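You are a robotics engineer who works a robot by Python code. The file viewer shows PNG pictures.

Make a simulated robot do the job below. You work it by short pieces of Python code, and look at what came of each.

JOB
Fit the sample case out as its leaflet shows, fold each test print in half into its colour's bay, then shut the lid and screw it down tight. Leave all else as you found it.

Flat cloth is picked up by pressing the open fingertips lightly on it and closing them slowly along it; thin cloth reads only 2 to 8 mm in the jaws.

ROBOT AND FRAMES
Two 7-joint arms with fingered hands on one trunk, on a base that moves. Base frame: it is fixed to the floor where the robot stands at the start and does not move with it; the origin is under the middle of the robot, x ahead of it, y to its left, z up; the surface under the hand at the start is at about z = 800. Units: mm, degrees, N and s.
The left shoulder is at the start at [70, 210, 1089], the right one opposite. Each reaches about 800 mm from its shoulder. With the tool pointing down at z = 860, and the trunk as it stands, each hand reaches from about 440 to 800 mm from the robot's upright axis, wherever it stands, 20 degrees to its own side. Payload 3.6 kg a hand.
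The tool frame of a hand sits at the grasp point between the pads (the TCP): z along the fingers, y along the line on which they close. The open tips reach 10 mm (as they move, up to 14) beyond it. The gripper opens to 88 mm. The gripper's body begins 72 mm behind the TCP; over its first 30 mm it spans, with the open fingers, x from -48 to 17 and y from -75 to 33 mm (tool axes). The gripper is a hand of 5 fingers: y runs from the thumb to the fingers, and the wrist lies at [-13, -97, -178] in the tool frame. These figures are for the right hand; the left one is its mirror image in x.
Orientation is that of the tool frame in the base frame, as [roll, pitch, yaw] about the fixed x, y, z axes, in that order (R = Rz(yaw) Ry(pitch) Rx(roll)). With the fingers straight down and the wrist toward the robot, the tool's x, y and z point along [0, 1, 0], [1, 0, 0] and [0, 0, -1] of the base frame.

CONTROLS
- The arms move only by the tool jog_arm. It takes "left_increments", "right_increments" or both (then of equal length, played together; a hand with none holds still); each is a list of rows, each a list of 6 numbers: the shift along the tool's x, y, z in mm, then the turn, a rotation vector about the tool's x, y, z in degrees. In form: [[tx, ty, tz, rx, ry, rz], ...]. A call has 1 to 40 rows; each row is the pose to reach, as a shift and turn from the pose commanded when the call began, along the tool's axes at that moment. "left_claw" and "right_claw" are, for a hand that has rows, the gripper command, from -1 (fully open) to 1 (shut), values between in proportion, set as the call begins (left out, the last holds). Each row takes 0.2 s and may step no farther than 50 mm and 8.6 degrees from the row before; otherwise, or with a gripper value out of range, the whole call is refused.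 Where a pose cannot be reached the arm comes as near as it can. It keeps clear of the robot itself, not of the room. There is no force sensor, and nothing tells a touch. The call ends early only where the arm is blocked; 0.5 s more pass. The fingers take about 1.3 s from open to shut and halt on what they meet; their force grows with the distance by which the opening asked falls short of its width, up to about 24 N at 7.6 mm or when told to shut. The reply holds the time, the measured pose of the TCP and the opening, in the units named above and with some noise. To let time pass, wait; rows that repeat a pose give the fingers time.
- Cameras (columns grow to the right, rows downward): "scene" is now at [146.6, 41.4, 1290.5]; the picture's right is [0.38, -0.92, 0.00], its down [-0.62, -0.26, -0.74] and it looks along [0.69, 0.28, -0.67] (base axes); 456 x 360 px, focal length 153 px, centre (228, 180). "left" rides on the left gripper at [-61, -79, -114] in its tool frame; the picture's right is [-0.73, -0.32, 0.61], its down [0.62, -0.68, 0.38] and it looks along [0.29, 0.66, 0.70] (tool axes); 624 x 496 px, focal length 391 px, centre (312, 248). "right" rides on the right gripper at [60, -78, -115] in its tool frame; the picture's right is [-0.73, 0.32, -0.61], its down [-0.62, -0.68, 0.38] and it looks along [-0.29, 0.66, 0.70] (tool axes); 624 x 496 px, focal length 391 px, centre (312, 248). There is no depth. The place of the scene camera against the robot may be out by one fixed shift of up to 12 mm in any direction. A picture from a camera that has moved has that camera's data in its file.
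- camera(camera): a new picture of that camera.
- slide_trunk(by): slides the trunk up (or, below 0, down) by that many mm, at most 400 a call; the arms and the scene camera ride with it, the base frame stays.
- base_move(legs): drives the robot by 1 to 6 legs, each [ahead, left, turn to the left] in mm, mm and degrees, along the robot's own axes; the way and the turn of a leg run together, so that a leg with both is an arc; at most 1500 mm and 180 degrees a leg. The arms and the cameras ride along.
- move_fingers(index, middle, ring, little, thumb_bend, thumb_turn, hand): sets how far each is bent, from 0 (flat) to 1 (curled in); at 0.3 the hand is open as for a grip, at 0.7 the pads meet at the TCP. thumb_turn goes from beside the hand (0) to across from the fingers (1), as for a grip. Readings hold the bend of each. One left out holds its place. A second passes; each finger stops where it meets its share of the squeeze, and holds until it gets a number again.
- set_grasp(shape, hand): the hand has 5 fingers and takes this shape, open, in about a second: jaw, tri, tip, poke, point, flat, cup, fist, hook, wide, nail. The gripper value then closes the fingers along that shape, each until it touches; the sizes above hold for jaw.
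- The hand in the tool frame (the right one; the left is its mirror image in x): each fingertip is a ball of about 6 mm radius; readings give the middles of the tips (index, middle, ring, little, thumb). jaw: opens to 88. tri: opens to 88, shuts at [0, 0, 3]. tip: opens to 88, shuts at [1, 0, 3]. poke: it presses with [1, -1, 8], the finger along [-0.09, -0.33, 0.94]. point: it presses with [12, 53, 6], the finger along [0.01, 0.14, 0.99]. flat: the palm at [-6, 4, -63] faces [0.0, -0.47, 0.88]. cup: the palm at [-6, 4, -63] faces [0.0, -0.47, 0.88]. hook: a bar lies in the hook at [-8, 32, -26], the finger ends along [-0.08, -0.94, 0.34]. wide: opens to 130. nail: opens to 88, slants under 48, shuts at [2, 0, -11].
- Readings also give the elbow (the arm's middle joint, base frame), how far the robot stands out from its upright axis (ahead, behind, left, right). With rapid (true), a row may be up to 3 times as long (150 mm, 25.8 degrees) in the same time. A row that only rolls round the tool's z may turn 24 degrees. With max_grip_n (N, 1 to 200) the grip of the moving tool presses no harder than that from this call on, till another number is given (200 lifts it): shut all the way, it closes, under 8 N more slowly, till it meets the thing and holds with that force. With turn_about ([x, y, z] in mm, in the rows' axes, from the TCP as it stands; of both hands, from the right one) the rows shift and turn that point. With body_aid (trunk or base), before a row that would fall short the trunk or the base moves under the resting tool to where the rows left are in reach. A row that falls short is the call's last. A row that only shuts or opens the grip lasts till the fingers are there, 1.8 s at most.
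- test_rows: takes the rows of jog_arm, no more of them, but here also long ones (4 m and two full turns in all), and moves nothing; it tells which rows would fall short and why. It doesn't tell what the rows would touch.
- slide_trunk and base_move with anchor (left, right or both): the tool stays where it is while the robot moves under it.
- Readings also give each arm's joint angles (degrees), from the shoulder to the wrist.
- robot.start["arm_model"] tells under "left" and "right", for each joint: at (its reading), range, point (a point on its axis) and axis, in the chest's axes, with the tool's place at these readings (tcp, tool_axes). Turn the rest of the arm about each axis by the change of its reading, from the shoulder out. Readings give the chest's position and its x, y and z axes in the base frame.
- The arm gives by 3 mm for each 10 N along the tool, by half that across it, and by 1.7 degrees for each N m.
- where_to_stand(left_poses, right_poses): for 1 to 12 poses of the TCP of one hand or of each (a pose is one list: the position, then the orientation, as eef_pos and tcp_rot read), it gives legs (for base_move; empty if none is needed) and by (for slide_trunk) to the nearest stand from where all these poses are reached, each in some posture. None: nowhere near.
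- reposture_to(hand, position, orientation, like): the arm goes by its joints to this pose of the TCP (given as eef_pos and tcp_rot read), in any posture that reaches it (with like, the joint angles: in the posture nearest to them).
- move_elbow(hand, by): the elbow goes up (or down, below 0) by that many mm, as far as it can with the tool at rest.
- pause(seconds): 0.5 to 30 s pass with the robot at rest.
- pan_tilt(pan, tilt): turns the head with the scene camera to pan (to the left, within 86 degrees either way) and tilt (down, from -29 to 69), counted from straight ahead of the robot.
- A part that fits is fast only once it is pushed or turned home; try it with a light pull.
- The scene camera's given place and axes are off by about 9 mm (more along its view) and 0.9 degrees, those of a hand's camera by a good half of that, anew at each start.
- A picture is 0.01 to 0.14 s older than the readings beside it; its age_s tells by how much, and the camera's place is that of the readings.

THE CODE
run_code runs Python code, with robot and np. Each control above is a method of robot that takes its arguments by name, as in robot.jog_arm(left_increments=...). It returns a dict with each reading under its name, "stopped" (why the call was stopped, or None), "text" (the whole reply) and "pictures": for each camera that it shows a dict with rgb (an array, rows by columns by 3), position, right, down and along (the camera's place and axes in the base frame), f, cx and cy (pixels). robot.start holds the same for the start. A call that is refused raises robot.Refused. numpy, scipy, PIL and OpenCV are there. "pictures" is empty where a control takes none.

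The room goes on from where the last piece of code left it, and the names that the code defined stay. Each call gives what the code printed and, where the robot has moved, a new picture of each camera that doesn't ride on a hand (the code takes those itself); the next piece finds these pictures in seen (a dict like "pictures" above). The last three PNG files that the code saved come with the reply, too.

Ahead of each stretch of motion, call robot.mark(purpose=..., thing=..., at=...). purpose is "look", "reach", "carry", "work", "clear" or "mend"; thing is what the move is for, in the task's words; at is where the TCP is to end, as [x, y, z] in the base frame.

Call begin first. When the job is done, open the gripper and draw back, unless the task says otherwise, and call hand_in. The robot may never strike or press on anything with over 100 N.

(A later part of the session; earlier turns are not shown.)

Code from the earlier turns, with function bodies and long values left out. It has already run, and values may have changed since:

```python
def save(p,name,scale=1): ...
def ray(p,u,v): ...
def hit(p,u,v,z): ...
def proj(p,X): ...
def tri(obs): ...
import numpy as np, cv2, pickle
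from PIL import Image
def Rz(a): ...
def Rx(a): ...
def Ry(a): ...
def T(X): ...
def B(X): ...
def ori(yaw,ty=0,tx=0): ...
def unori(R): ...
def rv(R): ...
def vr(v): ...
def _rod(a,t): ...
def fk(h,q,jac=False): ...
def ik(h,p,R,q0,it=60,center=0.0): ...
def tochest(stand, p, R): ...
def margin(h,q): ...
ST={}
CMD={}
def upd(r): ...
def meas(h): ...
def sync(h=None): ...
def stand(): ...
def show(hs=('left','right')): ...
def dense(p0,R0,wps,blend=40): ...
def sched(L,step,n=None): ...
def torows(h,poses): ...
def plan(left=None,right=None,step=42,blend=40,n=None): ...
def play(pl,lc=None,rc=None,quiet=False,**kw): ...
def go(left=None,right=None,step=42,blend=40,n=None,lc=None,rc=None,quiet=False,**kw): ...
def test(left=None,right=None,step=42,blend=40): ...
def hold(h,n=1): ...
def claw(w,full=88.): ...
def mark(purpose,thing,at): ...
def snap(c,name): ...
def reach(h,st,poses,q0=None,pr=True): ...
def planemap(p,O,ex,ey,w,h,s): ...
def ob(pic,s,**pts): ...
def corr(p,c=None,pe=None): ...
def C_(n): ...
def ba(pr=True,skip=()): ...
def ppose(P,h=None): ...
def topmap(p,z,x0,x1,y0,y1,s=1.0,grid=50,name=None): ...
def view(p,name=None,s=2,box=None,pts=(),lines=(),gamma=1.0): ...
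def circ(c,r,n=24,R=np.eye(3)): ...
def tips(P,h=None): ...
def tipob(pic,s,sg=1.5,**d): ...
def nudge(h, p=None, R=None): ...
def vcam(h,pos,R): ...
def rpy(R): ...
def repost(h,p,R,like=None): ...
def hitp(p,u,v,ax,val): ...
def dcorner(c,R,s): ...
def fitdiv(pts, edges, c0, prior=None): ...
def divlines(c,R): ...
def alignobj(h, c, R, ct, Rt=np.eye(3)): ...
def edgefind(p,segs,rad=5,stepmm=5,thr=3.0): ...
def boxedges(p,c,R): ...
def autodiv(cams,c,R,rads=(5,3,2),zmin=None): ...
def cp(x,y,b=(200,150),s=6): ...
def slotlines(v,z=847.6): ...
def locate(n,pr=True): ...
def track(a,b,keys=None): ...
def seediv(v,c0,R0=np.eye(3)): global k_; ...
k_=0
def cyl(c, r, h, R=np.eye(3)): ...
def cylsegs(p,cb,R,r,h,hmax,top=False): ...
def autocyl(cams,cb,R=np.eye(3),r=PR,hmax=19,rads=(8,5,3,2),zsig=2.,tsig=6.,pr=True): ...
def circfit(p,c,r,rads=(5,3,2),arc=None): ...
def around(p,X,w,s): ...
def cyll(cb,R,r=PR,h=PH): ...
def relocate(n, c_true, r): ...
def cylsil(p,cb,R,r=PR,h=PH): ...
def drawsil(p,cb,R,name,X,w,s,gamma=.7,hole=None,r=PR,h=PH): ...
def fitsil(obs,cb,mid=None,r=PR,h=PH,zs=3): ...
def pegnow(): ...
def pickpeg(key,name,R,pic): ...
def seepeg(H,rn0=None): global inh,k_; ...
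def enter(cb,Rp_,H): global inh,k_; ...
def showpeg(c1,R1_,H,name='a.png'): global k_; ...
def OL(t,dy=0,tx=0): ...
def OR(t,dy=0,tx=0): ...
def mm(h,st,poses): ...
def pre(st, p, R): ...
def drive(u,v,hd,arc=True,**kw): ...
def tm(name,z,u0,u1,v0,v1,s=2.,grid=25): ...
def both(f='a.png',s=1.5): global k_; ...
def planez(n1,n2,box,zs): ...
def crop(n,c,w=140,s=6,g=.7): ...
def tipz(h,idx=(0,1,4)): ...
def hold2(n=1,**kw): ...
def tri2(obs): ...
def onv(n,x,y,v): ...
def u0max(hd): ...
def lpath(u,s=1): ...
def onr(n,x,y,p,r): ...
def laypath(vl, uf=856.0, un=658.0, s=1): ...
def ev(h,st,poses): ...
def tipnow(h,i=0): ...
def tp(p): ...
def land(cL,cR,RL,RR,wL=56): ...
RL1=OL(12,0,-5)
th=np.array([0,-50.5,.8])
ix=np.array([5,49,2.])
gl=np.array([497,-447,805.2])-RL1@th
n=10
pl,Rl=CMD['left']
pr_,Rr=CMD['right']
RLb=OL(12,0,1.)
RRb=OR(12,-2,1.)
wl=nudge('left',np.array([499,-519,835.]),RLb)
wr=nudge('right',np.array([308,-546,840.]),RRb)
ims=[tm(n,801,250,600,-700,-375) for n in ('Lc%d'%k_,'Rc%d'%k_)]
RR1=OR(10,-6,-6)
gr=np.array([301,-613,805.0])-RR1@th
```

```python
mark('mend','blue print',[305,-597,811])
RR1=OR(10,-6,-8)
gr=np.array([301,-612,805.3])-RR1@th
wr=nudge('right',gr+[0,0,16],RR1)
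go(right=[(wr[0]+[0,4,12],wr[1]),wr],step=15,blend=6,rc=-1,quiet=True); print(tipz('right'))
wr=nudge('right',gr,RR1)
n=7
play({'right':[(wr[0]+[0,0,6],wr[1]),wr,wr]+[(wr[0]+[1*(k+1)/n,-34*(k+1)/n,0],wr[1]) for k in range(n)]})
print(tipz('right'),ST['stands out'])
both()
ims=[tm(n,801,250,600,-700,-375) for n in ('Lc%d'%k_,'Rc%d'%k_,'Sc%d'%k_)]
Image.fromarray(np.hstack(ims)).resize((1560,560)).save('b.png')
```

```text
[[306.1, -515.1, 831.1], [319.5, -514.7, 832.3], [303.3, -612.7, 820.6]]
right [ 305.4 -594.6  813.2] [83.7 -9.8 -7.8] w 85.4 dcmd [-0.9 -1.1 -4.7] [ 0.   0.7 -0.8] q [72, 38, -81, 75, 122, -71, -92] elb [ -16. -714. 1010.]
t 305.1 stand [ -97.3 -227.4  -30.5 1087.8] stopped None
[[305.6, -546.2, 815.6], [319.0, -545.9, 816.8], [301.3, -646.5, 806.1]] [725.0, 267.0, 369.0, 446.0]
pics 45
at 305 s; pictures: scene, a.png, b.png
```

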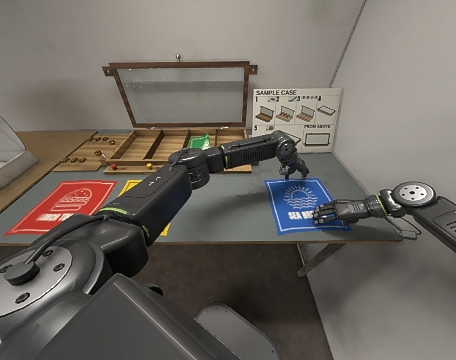

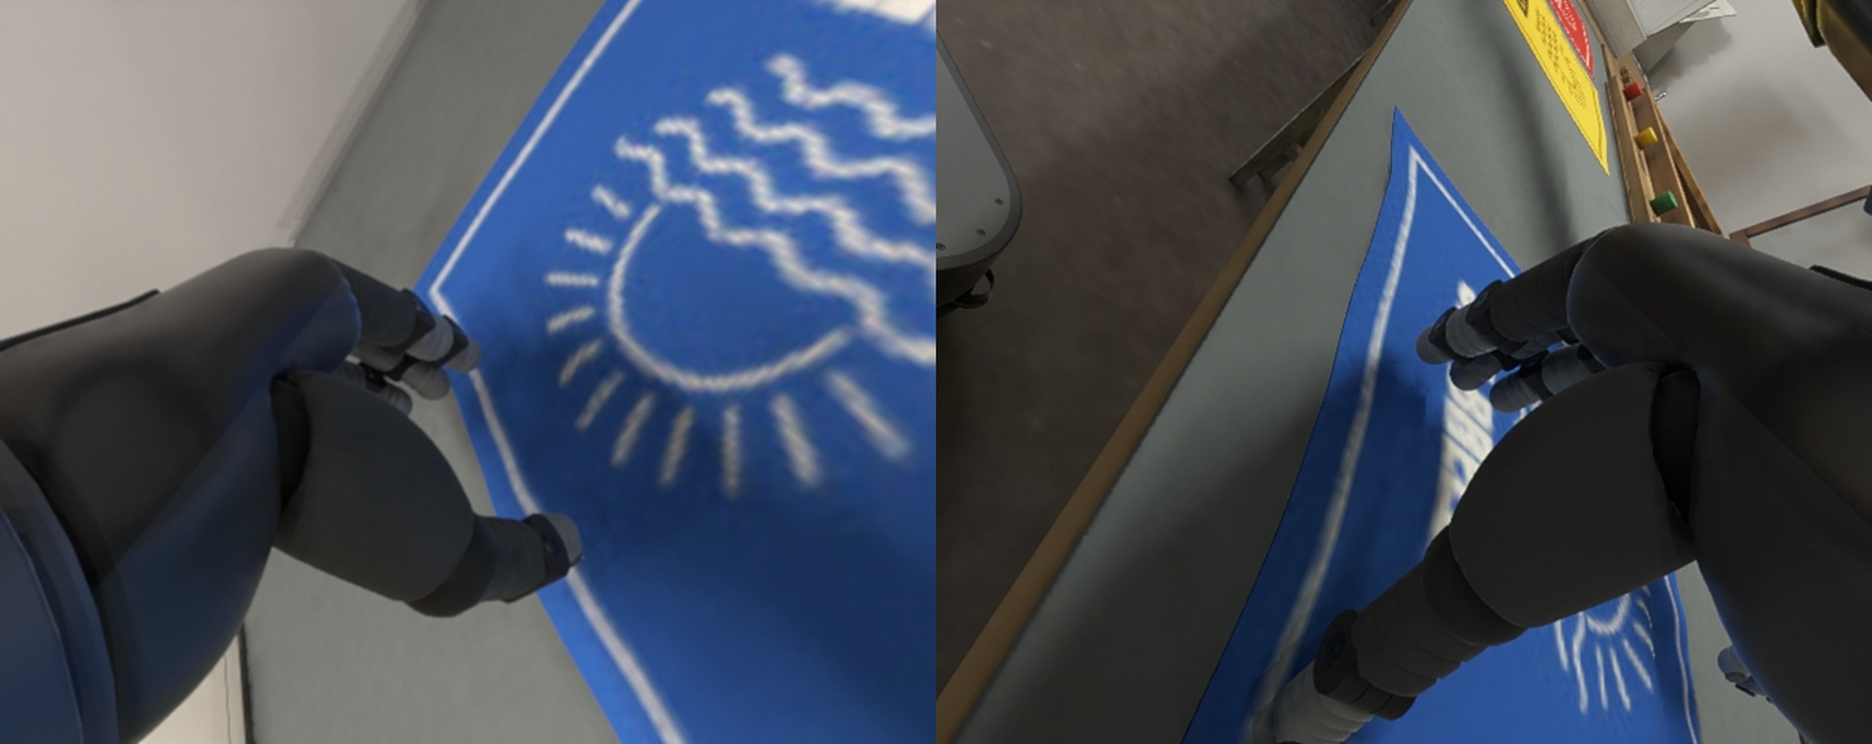

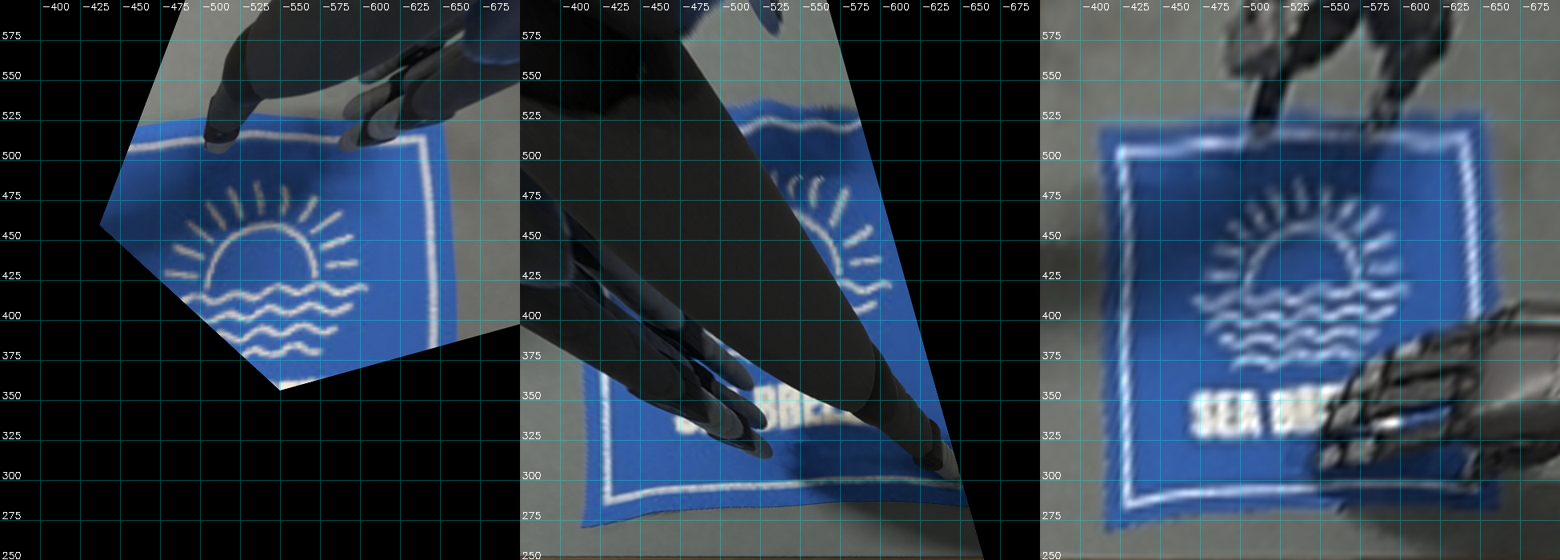

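```python
mark('reach','blue print',[305,-553,809])
RLb=OL(12,0,2.); RRb=OR(10,0,2.)
cL=np.array([503,-533.]); cR=np.array([305,-538.])
ixR=np.array([5,49,2.3]); ixL=np.array([-5,49,2.3])
def tcpfor(c,R,ixv,z=805.4):
    p=np.r_[c,0]-R@[0,15.5,0]; p[2]=z-(R@ixv)[2]; return p
gL=tcpfor(cL,RLb,ixL); gR=tcpfor(cR,RRb,ixR)
pr_,Rr=CMD['right']
wl=nudge('left',gL+[0,0,12],RLb); wr=nudge('right',gR+[0,0,14],RRb)
go(left=[wl],right=[(pr_+[0,3,16],Rr),wr],step=20,blend=8,quiet=True)
upd(robot.move_fingers(thumb_bend=.6,hand='right'))
wl=nudge('left',gL,RLb); wr=nudge('right',gR,RRb)
play({'left':[(wl[0]+[0,0,4],wl[1]),wl],'right':[(wr[0]+[0,0,5],wr[1]),wr]})
print(np.round(gL,1),np.round(gR,1)); print(tipz('left'),tipz('right'))
mark('work','blue print',gR)
upd(robot.move_fingers(index=.52,middle=.52,ring=.52,little=.52,hand='right')); show()
print(tipz('left'),tipz('right'))
both()
```

```text
left [ 502.  -515.3  812.3] [-90.1  12.3   2. ] w 52.3 dcmd [-2.2  7.9 -1.9] [ 0.1  0.2 -0.4] q [72, 20, -75, 63, 73, -53, -24] elb [ 356. -154. 1005.]
right [ 306.  -555.3  811.5] [ 90.1 -10.1   2.1] w 52.3 dcmd [ 0.5 -1.8 -2.5] [ 0.2  0.3 -0.8] q [76, 35, -87, 84, 112, -67, -84] elb [   2. -706. 1029.]
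t 308.8 stand [ -95.8 -226.8  -30.5 1089.2] stopped None
[ 502.9 -517.5  810.4] [ 304.9 -553.5  810.2]
[[497.9, -564.7, 807.5], [511.7, -565.2, 808.9], [497.5, -497.4, 809.1]] [[301.7, -507.1, 805.5], [315.6, -505.6, 806.6], [302.0, -575.2, 808.7]]
left [ 502.1 -515.   812.2] [-90.1  12.3   2. ] w 52.5 dcmd [-2.   8.1 -2. ] [ 0.1  0.2 -0.4] q [72, 20, -75, 63, 73, -53, -24] elb [ 355. -158. 1004.]
right [ 306.9 -554.4  812.2] [ 90. -10.   2.] w 49.8 dcmd [ 1.4 -0.9 -1.8] [ 0.3  0.4 -0.9] q [76, 35, -87, 83, 112, -67, -84] elb [   2. -706. 1029.]
t 310.1 stand [ -95.6 -226.6  -30.5 1089.1] stopped None
[[497.8, -565.2, 807.5], [511.9, -564.9, 808.8], [498.9, -497.2, 809.3]] [[302.2, -509.3, 806.2], [316.2, -529.6, 809.8], [302.8, -574.3, 809.3]]
pics 46
at 310 s; pictures: scene, a.png
```

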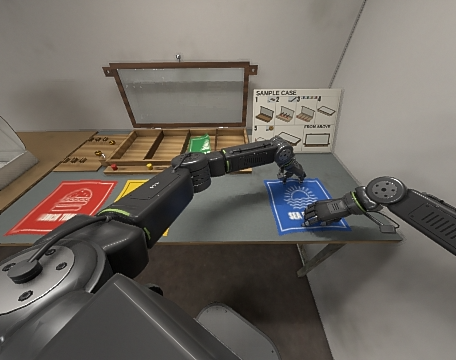

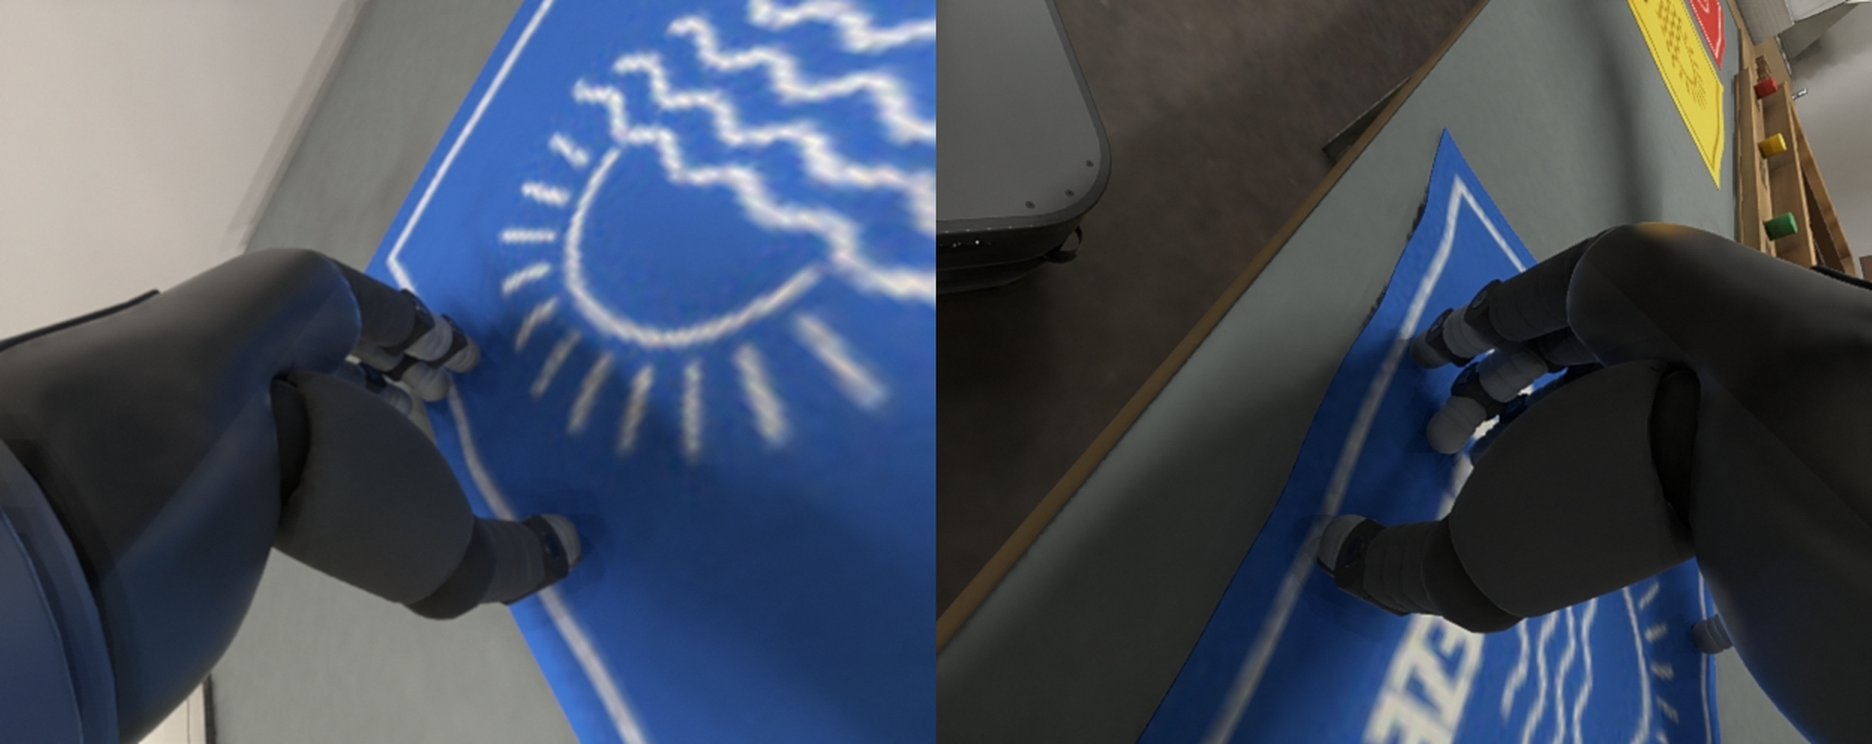

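```python
upd(robot.move_fingers(index=.3,middle=.3,ring=.3,little=.3,hand='right'))
def about(h,pt,dR,d=(0,0,0)):
    p,R=CMD[h]; q=p+R@pt; R2=dR@R; return (q-R2@pt+np.array(d,float),R2)
wr=about('right',ixR,OR(10,0,.8)@OR(10,0,2.).T,(0,0,0)); wl=about('left',ixL,OL(12,0,1.5)@OL(12,0,2.).T,(0,-2,-1.6))
play({'left':[wl],'right':[wr]}); print(tipz('left'),tipz('right'))
play({'right':[CMD['right']]*2},rc=claw(25))
print(ST['right_fingertips'],tipz('right'))
both()
```

```text
left [ 504.1 -517.6  810.5] [-90.1  12.4   1.9] w 53.0 dcmd [-0.1  7.5 -1.7] [ 0.4  0.1 -0.4] q [72, 19, -75, 62, 73, -52, -24] elb [ 350. -158. 1003.]
right [ 306.5 -555.2  809.3] [ 90.5 -10.2   1.2] w 51.7 dcmd [ 0.9 -1.7 -3.7] [-0.1  0.3 -0.4] q [76, 35, -86, 83, 113, -67, -85] elb [   2. -706. 1025.]
t 312.3 stand [ -98.2 -226.9  -30.5 1088. ] stopped None
[[500.1, -565.2, 806.7], [513.9, -567.5, 807.2], [500.4, -497.1, 807.8]] [[301.6, -507.7, 804.8], [315.8, -505.3, 807.1], [302.4, -574.7, 806.3]]
right [ 306.2 -556.3  810.2] [ 90.6 -10.    0.9] w 43.2 dcmd [ 0.5 -2.7 -2.8] [ 0.2  0.5 -0.3] q [76, 35, -86, 82, 114, -67, -85] elb [  -1. -705. 1024.]
t 313.3 stand [ -97.6 -227.8  -30.5 1088.6] stopped None
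[[4.4, 45.0, 4.2], [-9.0, 21.7, 4.1], [-23.1, 23.6, 1.3], [-36.9, 24.0, -9.7], [0.7, -18.8, 3.1]] [[302.2, -511.4, 804.6], [315.6, -534.6, 807.4], [306.2, -575.2, 807.3]]
pics 47
at 314 s; pictures: scene, a.png
```

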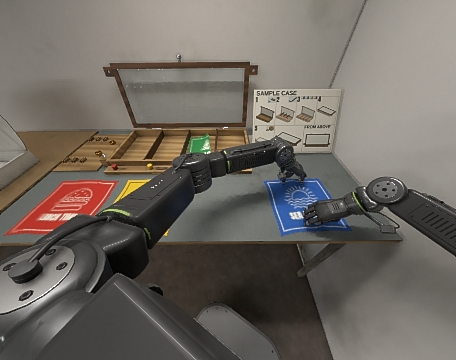

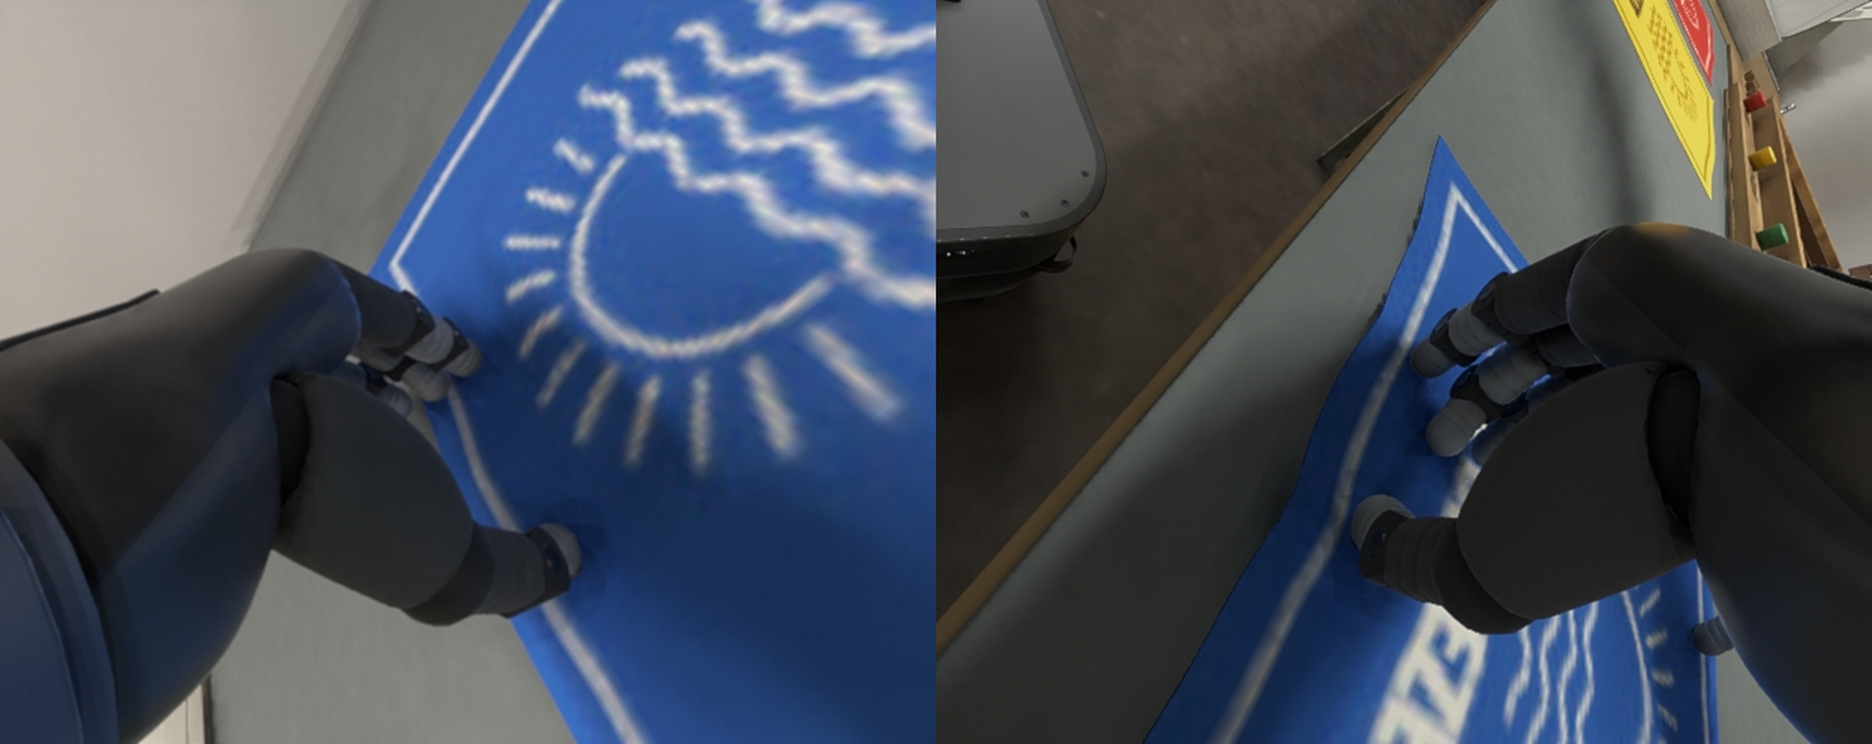

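```python
mark('mend','blue print',[305,-556,809])
RLb=OL(16,0,-4); RRb=OR(10,0,3.5)
thv=np.array([0,-50.5,.8])
def pushposes(cL,cR,z=805.2,off=32):
    return np.r_[cL[0],cL[1]+off,z]-RLb@thv, np.r_[cR[0],cR[1]+off,z]-RRb@ixR
gL,gR=pushposes([502,-533],[302,-538])
pl,Rl=CMD['left']; pr_,Rr=CMD['right']
wl=nudge('left',gL+[0,0,12],RLb); wr=nudge('right',gR+[0,0,12],RRb)
r=test(left=[wl,(wl[0]+[0,0,-12],wl[1]),(wl[0]+[0,-38,-12],wl[1])],right=[wr,(wr[0]+[0,0,-12],wr[1]),(wr[0]+[0,-38,-12],wr[1])])
if 'every row' in r['text']:
    play({'left':[(pl+[0,0,10],Rl)],'right':[(pr_+[0,0,8],Rr)]},quiet=True)
    go(left=[wl],right=[wr],step=12,lc=-1,rc=-1)
    print(tipz('left'),tipz('right'))
    both()
    ims=[tm(n,801,250,600,-700,-375) for n in ('Lc%d'%k_,'Rc%d'%k_,'Sc%d'%k_)]
    Image.fromarray(np.hstack(ims)).resize((1560,560)).save('b.png')
```

```text
every row is in reach
left fingertips at the last pose, as now bent (base frame): [[768.0, -251.0, 808.0], [780.0, -244.0, 810.0], [790.0, -237.0, 817.0], [795.0, -229.0, 836.0], [730.0, -190.0, 802.0]]
right fingertips at the last pose, as now bent (base frame): [[563.0, -294.0, 803.0], [581.0, -299.0, 809.0], [587.0, -282.0, 811.0], [594.0, -274.0, 824.0], [573.0, -311.0, 818.0]]
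left [ 500.6 -550.3  819.9] [-89.6  15.9  -3.8] w 86.2 dcmd [-1.8  6.5 -3.7] [ 0.6  0.3 -0. ] q [72, 18, -76, 62, 71, -46, -23] elb [ 346. -170. 1004.]
right [ 305.4 -553.1  821.4] [89.8 -9.9  3.5] w 85.2 dcmd [-0.1 -1.1 -4.7] [ 0.2  0.5 -0.5] q [78, 35, -87, 86, 111, -67, -80] elb [   2. -709. 1033.]
t 316.0 stand [ -96.3 -228.4  -30.5 1088. ] stopped None
[[496.3, -599.5, 819.4], [510.4, -600.4, 822.1], [502.4, -501.1, 816.0]] [[302.9, -506.1, 814.5], [316.0, -503.6, 816.8], [304.9, -602.9, 823.4]]
pics 48
at 316 s; pictures: scene, a.png, b.png
```

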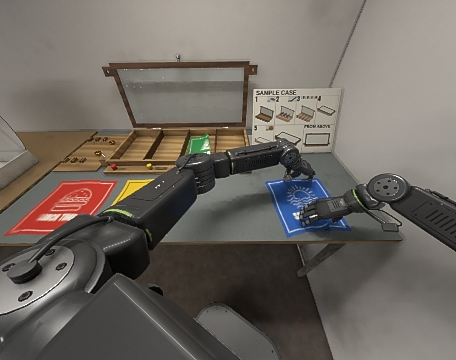

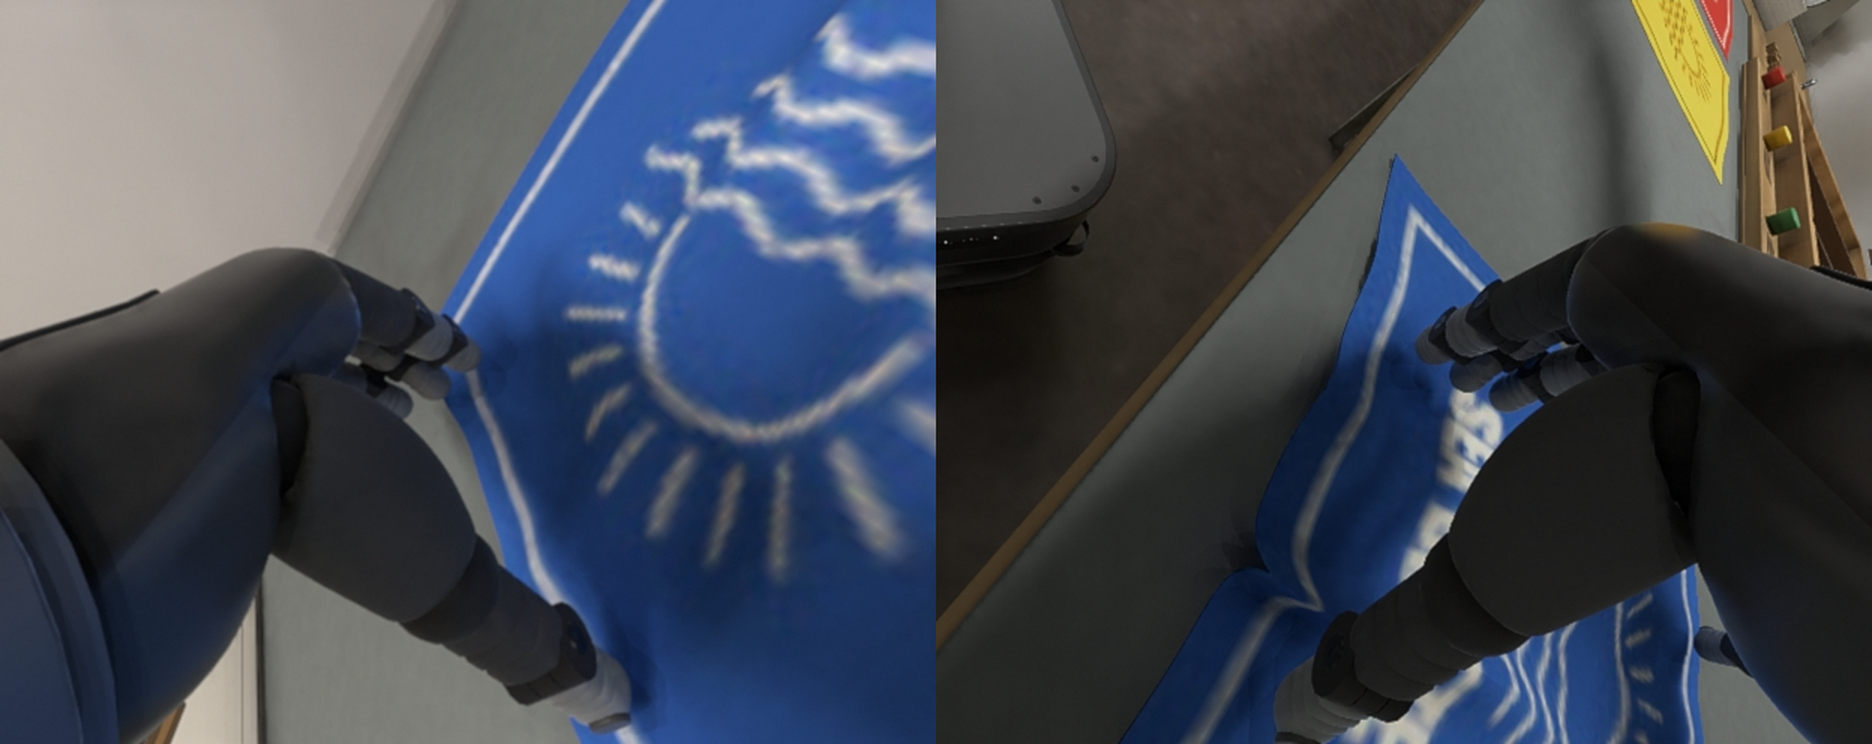

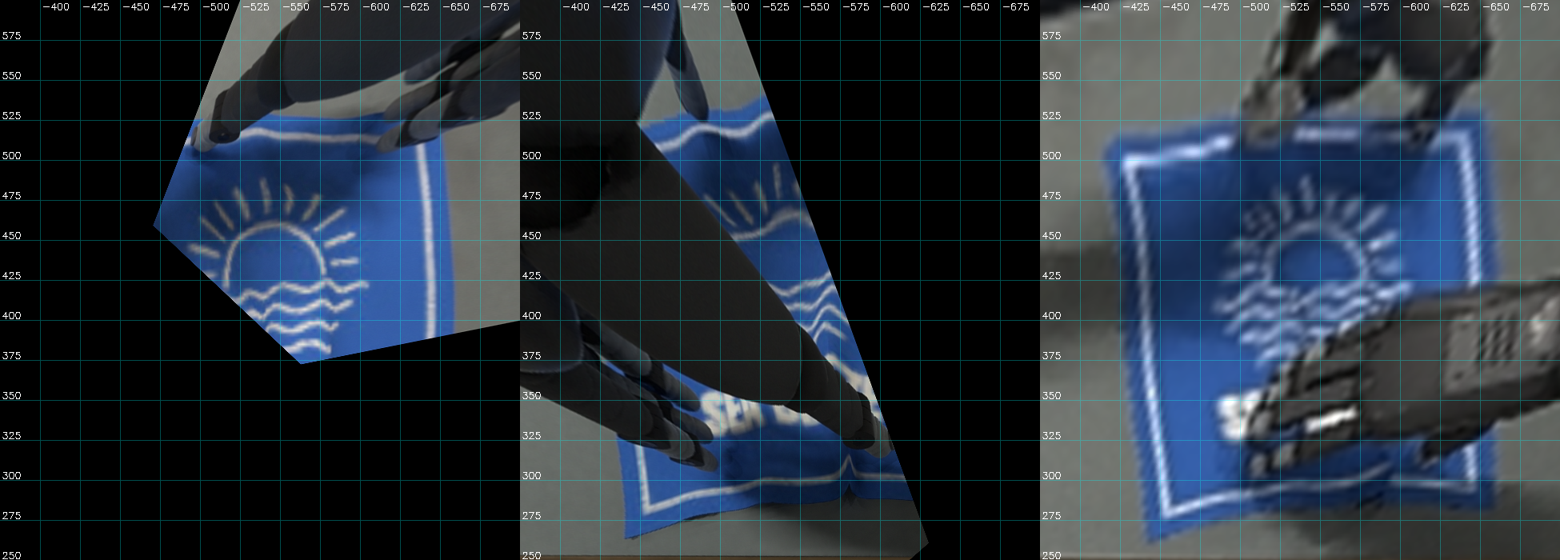

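```python
mark('mend','blue print',[305,-607,811])
RR1=OR(10,-6,-8); Rk=OL(18,14,2.)
gr=np.array([301,-630,805.3])-RR1@thv; gl=np.array([500,-637,805.3])-Rk@ixL
pl,Rl=CMD['left']; pr_,Rr=CMD['right']
wl=nudge('left',gl+[0,0,14],Rk); wr=nudge('right',gr+[0,0,14],RR1)
r=test(left=[wl,(wl[0]+[0,-13,-14],wl[1])],right=[wr,(wr[0]+[0,-30,-14],wr[1])])
reach('right',stand(),[(gr+[0,-30,0],RR1)])
if 'every row' in r['text']:
    go(left=[((pl+wl[0])/2+[0,0,8],OL(17,7,-1)),wl],right=[((pr_+wr[0])/2+[0,0,12],OR(10,-3,-2)),wr],step=15,blend=6,quiet=True)
    wl=nudge('left',gl,Rk); wr=nudge('right',gr,RR1); n=6
    play({'left':[(wl[0]+[0,0,5],wl[1]),wl,wl]+[(wl[0]+[0,-13*(k+1)/n,0],wl[1]) for k in range(n)],'right':[(wr[0]+[0,0,5],wr[1]),wr,wr]+[(wr[0]+[2*(k+1)/n,-30*(k+1)/n,0],wr[1]) for k in range(n)]})
    print(tipz('left'),tipz('right'),ST['stands out'])
    both()
    ims=[tm(n,801,250,600,-700,-375) for n in ('Lc%d'%k_,'Rc%d'%k_,'Sc%d'%k_)]
    Image.fromarray(np.hstack(ims)).resize((1560,560)).save('b.png')
```

```text
every row is in reach
left fingertips at the last pose, as now bent (base frame): [[778.0, -259.0, 805.0], [788.0, -249.0, 808.0], [797.0, -241.0, 816.0], [800.0, -234.0, 835.0], [707.0, -190.0, 811.0]]
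right fingertips at the last pose, as now bent (base frame): [[566.0, -295.0, 816.0], [577.0, -287.0, 819.0], [589.0, -281.0, 824.0], [601.0, -280.0, 842.0], [618.0, -378.0, 805.0]]
   [ 305. -610.  813.] [ 84. -10.  -8.] q [72, 38, -81, 71, 123, -72, -95] e 0.0 0.0 m 9 elb [ -13. -714. 1013.]
left [ 489.9 -603.1  810.1] [-75.7  18.3   1.7] w 87.8 dcmd [-1.9  5.3 -3.9] [ 0.1  0.2 -0.2] q [76, 1, -81, 44, 56, -50, -1] elb [ 313. -251. 1015.]
right [ 305.6 -608.4  813.7] [ 84.1 -10.1  -7.8] w 82.3 dcmd [-1.2  0.3 -4.3] [ 0.1  0.4 -0.4] q [73, 38, -81, 72, 123, -72, -95] elb [ -13. -711. 1013.]
t 320.7 stand [ -97.9 -228.   -30.5 1088.3] stopped None
[[499.2, -651.8, 804.2], [512.8, -648.7, 808.1], [478.5, -555.0, 810.8]] [[306.3, -560.9, 815.9], [319.4, -559.7, 818.8], [301.9, -657.5, 806.1]] [764.0, 267.0, 267.0, 445.0]
pics 49
at 321 s; pictures: scene, a.png, b.png
```

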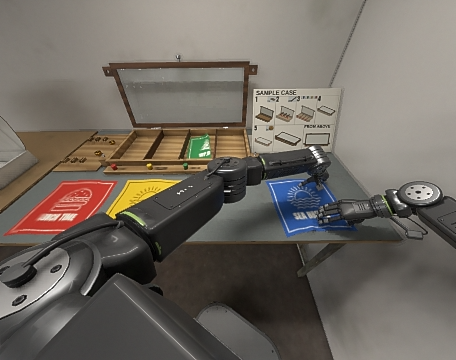

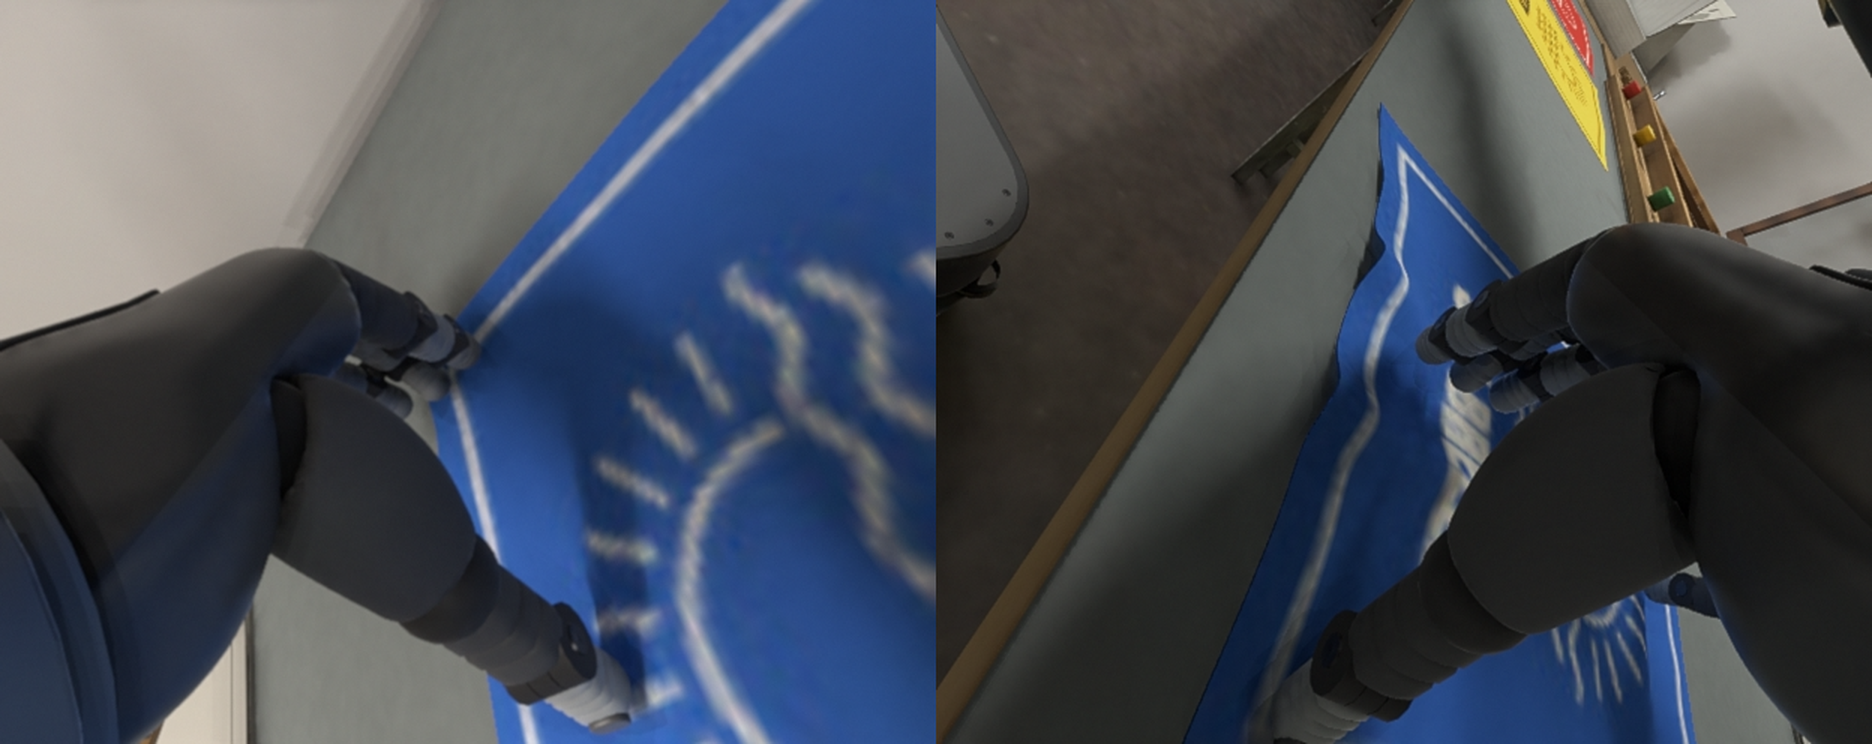

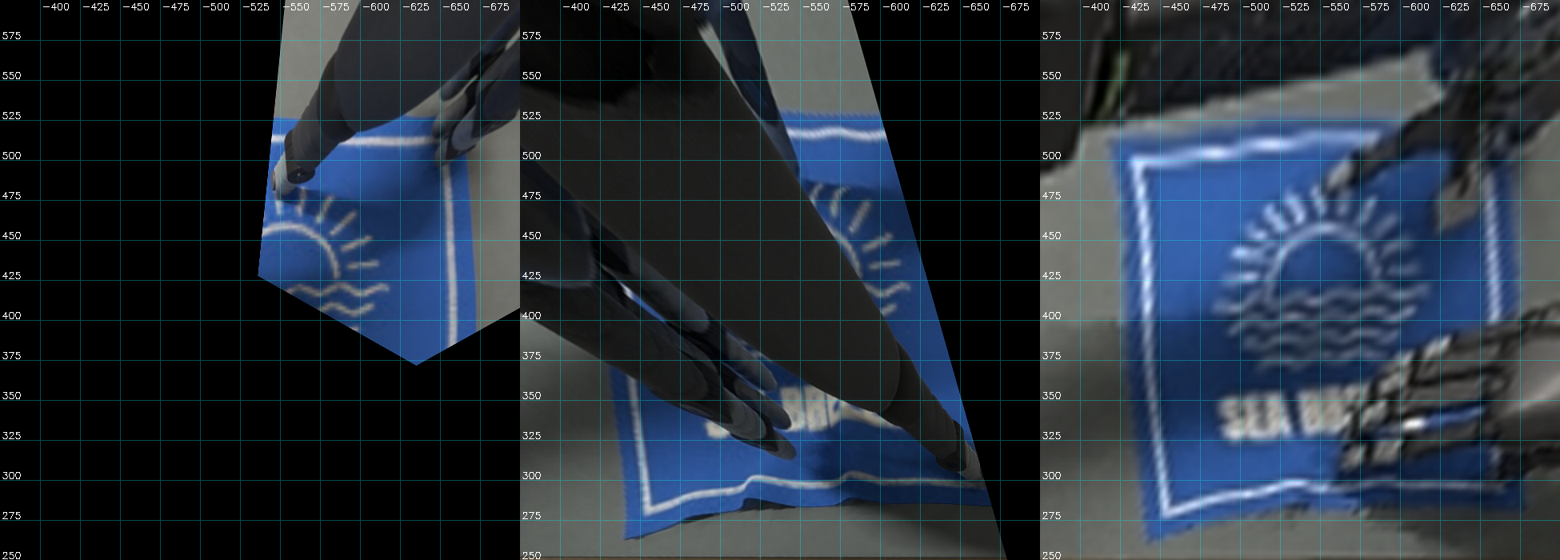

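```python
mark('reach','blue print',[305,-576,809])
RLb=OL(13,5,1.2); RRb=OR(10,2,1.2)
gL=tcpfor(np.array([501,-543.]),RLb,ixL,805.8); gR=tcpfor(np.array([305,-560.]),RRb,ixR,805.8)
pl,Rl=CMD['left']; pr_,Rr=CMD['right']
wl=nudge('left',gL+[0,0,18],RLb); wr=nudge('right',gR+[0,0,18],RRb)
go(left=[(pl+[0,2,14],Rl),(wl[0]+[0,-15,4],wl[1]),wl],right=[(pr_+[0,2,14],Rr),(wr[0]+[0,-8,2],wr[1]),wr],step=20,blend=8,quiet=True)
for h in ('left','right'): upd(robot.move_fingers(thumb_bend=.61,hand=h))
wl=nudge('left',gL,RLb); wr=nudge('right',gR,RRb)
play({'left':[(wl[0]+[0,0,z],wl[1]) for z in (9,3,0)],'right':[(wr[0]+[0,0,z],wr[1]) for z in (9,3,0)]})
print(np.round(gL,1),np.round(gR,1)); print(tipz('left'),tipz('right'))
both()
```

```text
left [ 500.2 -528.3  812.7] [-85.   13.    1.3] w 52.1 dcmd [-0.6  5.2 -2.9] [ 0.3  0.2 -0.2] q [73, 19, -77, 64, 68, -51, -14] elb [ 353. -166. 1006.]
right [ 304.4 -576.8  810.8] [92.  -9.9  1.2] w 50.1 dcmd [-0.5 -1.8 -3.2] [ 0.2  0.7 -0.5] q [78, 36, -89, 79, 117, -69, -91] elb [  -1. -709. 1033.]
t 325.8 stand [ -97.8 -228.6  -30.5 1089. ] stopped None
[ 499.6 -527.6  810.2] [ 305.5 -575.5  809.9]
[[500.8, -578.0, 807.4], [515.0, -577.1, 810.1], [496.1, -511.5, 808.6]] [[299.8, -529.7, 805.7], [312.7, -526.7, 808.2], [301.3, -594.2, 807.8]]
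pics 50
at 326 s; pictures: scene, a.png
```

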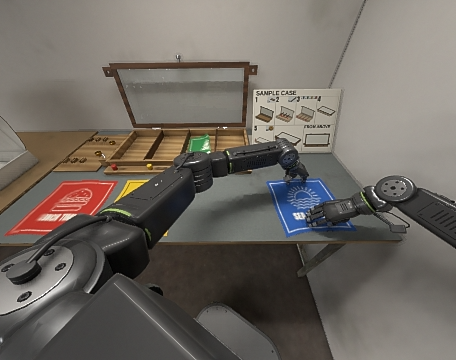

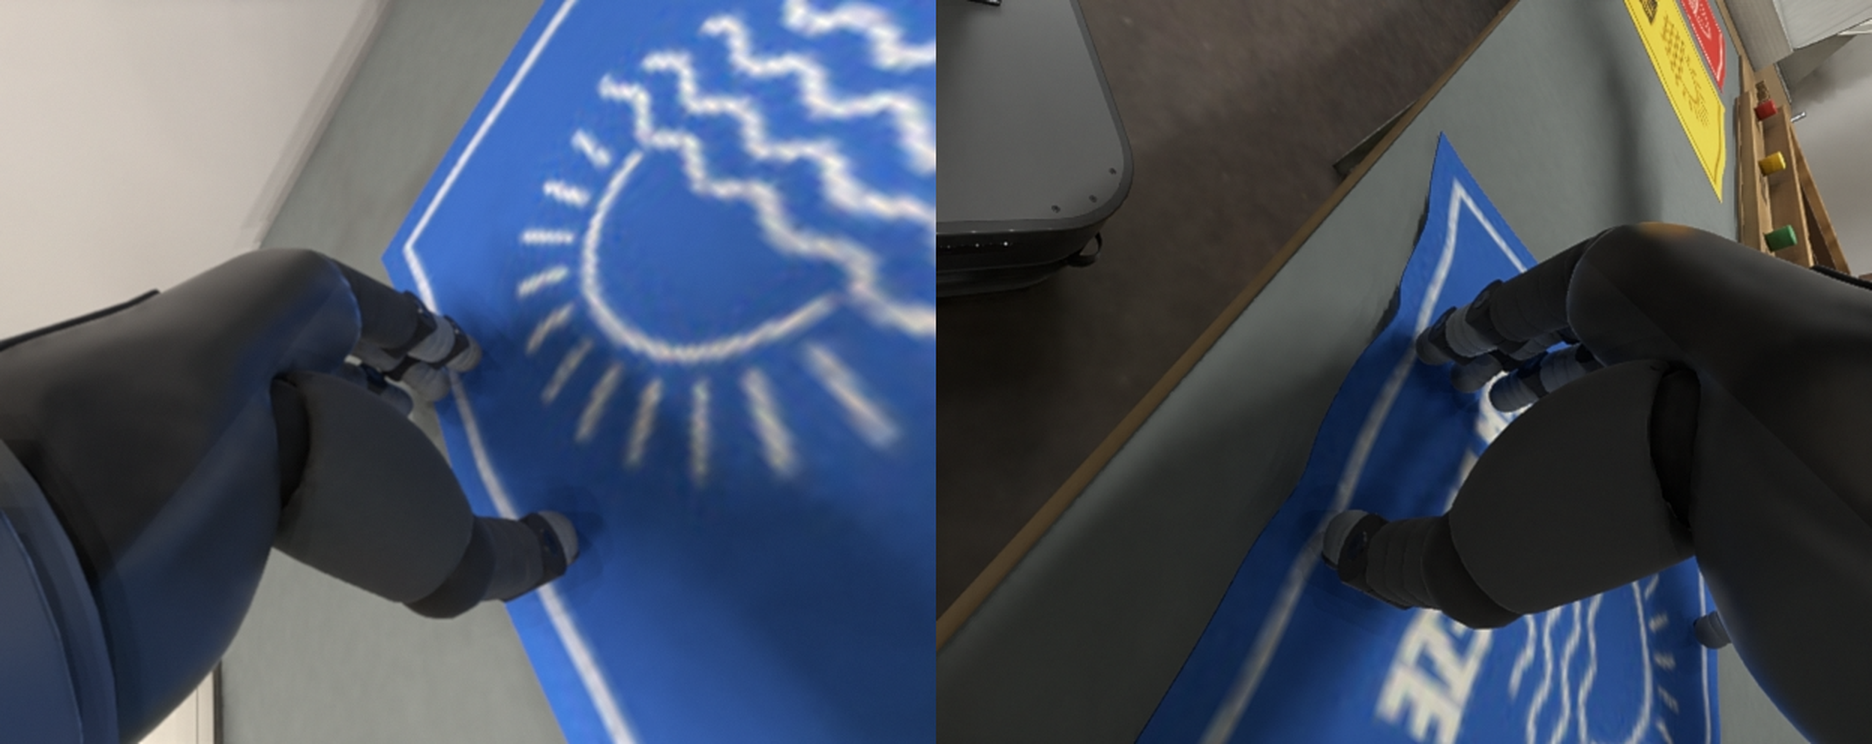

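```python
mark('work','blue print',gR)
upd(robot.move_fingers(index=.52,hand='right')); print(ST['text'][:300])
print(ST['right_fingertips'],tipz('right'),meas('right')[0])
both()
print(ST['right_fingertips'])
```

```text
time: 327.2
left_eef_pos: [710.2, -158.1, 812.6]
left_tcp_rot: [-178.7, -13.0, 39.0]
left_width: 52.1
left_shape: fingers
left_bend: [0.3, 0.3, 0.3, 0.3, 0.59, 0.98]
left_fingertips: [[-4.8, 49.6, 3.2], [9.7, 50.0, 3.8], [23.2, 50.8, 0.4], [35.7, 47.4, -16.2], [-3.5, -17.0, 3.8]]
left_joint angles: 
[[4.8, 42.2, 3.9], [-9.5, 49.9, 3.3], [-22.6, 50.5, 0.1], [-37.1, 48.2, -16.1], [4.3, -17.5, 2.9]] [[299.0, -534.2, 805.6], [312.7, -526.0, 808.5], [301.1, -593.8, 807.7]] [ 304.33 -576.19  811.  ]
pics 51
[[4.8, 42.2, 3.9], [-9.5, 49.9, 3.3], [-22.6, 50.5, 0.1], [-37.1, 48.2, -16.1], [4.3, -17.5, 2.9]]
at 327 s; pictures: scene, a.png
```

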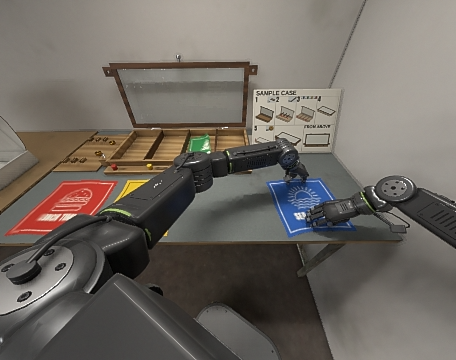

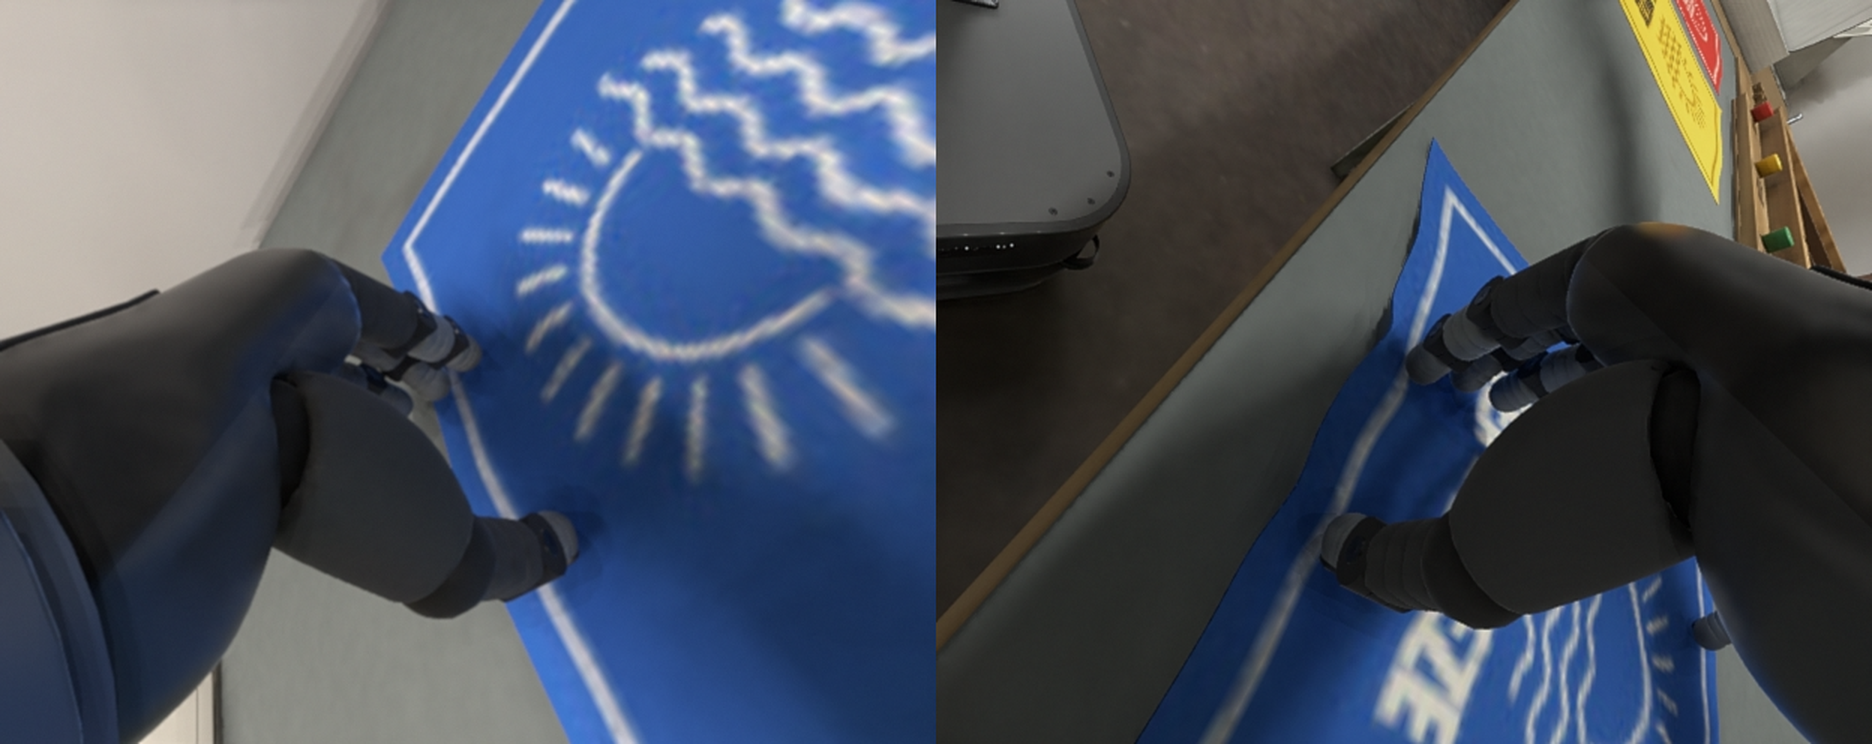

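```python
thp=np.array([4.3,-17.5,2.9])
wr=about('right',thp,OR(10,2,.1)@OR(10,2,1.2).T,(0,0,.2))
play({'right':[wr]*4})
print(ST['right_fingertips'],tipz('right'))
both()
Image.fromarray(np.hstack([crop('Rc50',(290,300),w=260,s=3,g=.5),crop('Rc%d'%k_,(290,300),w=260,s=3,g=.5)])).save('b.png')
```

```text
right [ 303.7 -576.2  811.1] [ 91.7 -10.    0.1] w 29.1 dcmd [-1.1 -1.  -3.5] [ 0.2  0.6 -0.7] q [78, 36, -88, 79, 118, -69, -91] elb [  -1. -707. 1032.]
t 328.7 stand [ -97.6 -228.7  -30.5 1088.9] stopped None
[[4.5, 26.5, 3.2], [-9.5, 49.9, 3.3], [-22.6, 50.5, 0.1], [-37.1, 48.2, -16.1], [3.3, -17.7, 2.5]] [[299.1, -549.8, 807.1], [312.2, -526.0, 809.4], [301.5, -593.9, 808.1]]
pics 52
at 329 s; pictures: scene, a.png, b.png
```

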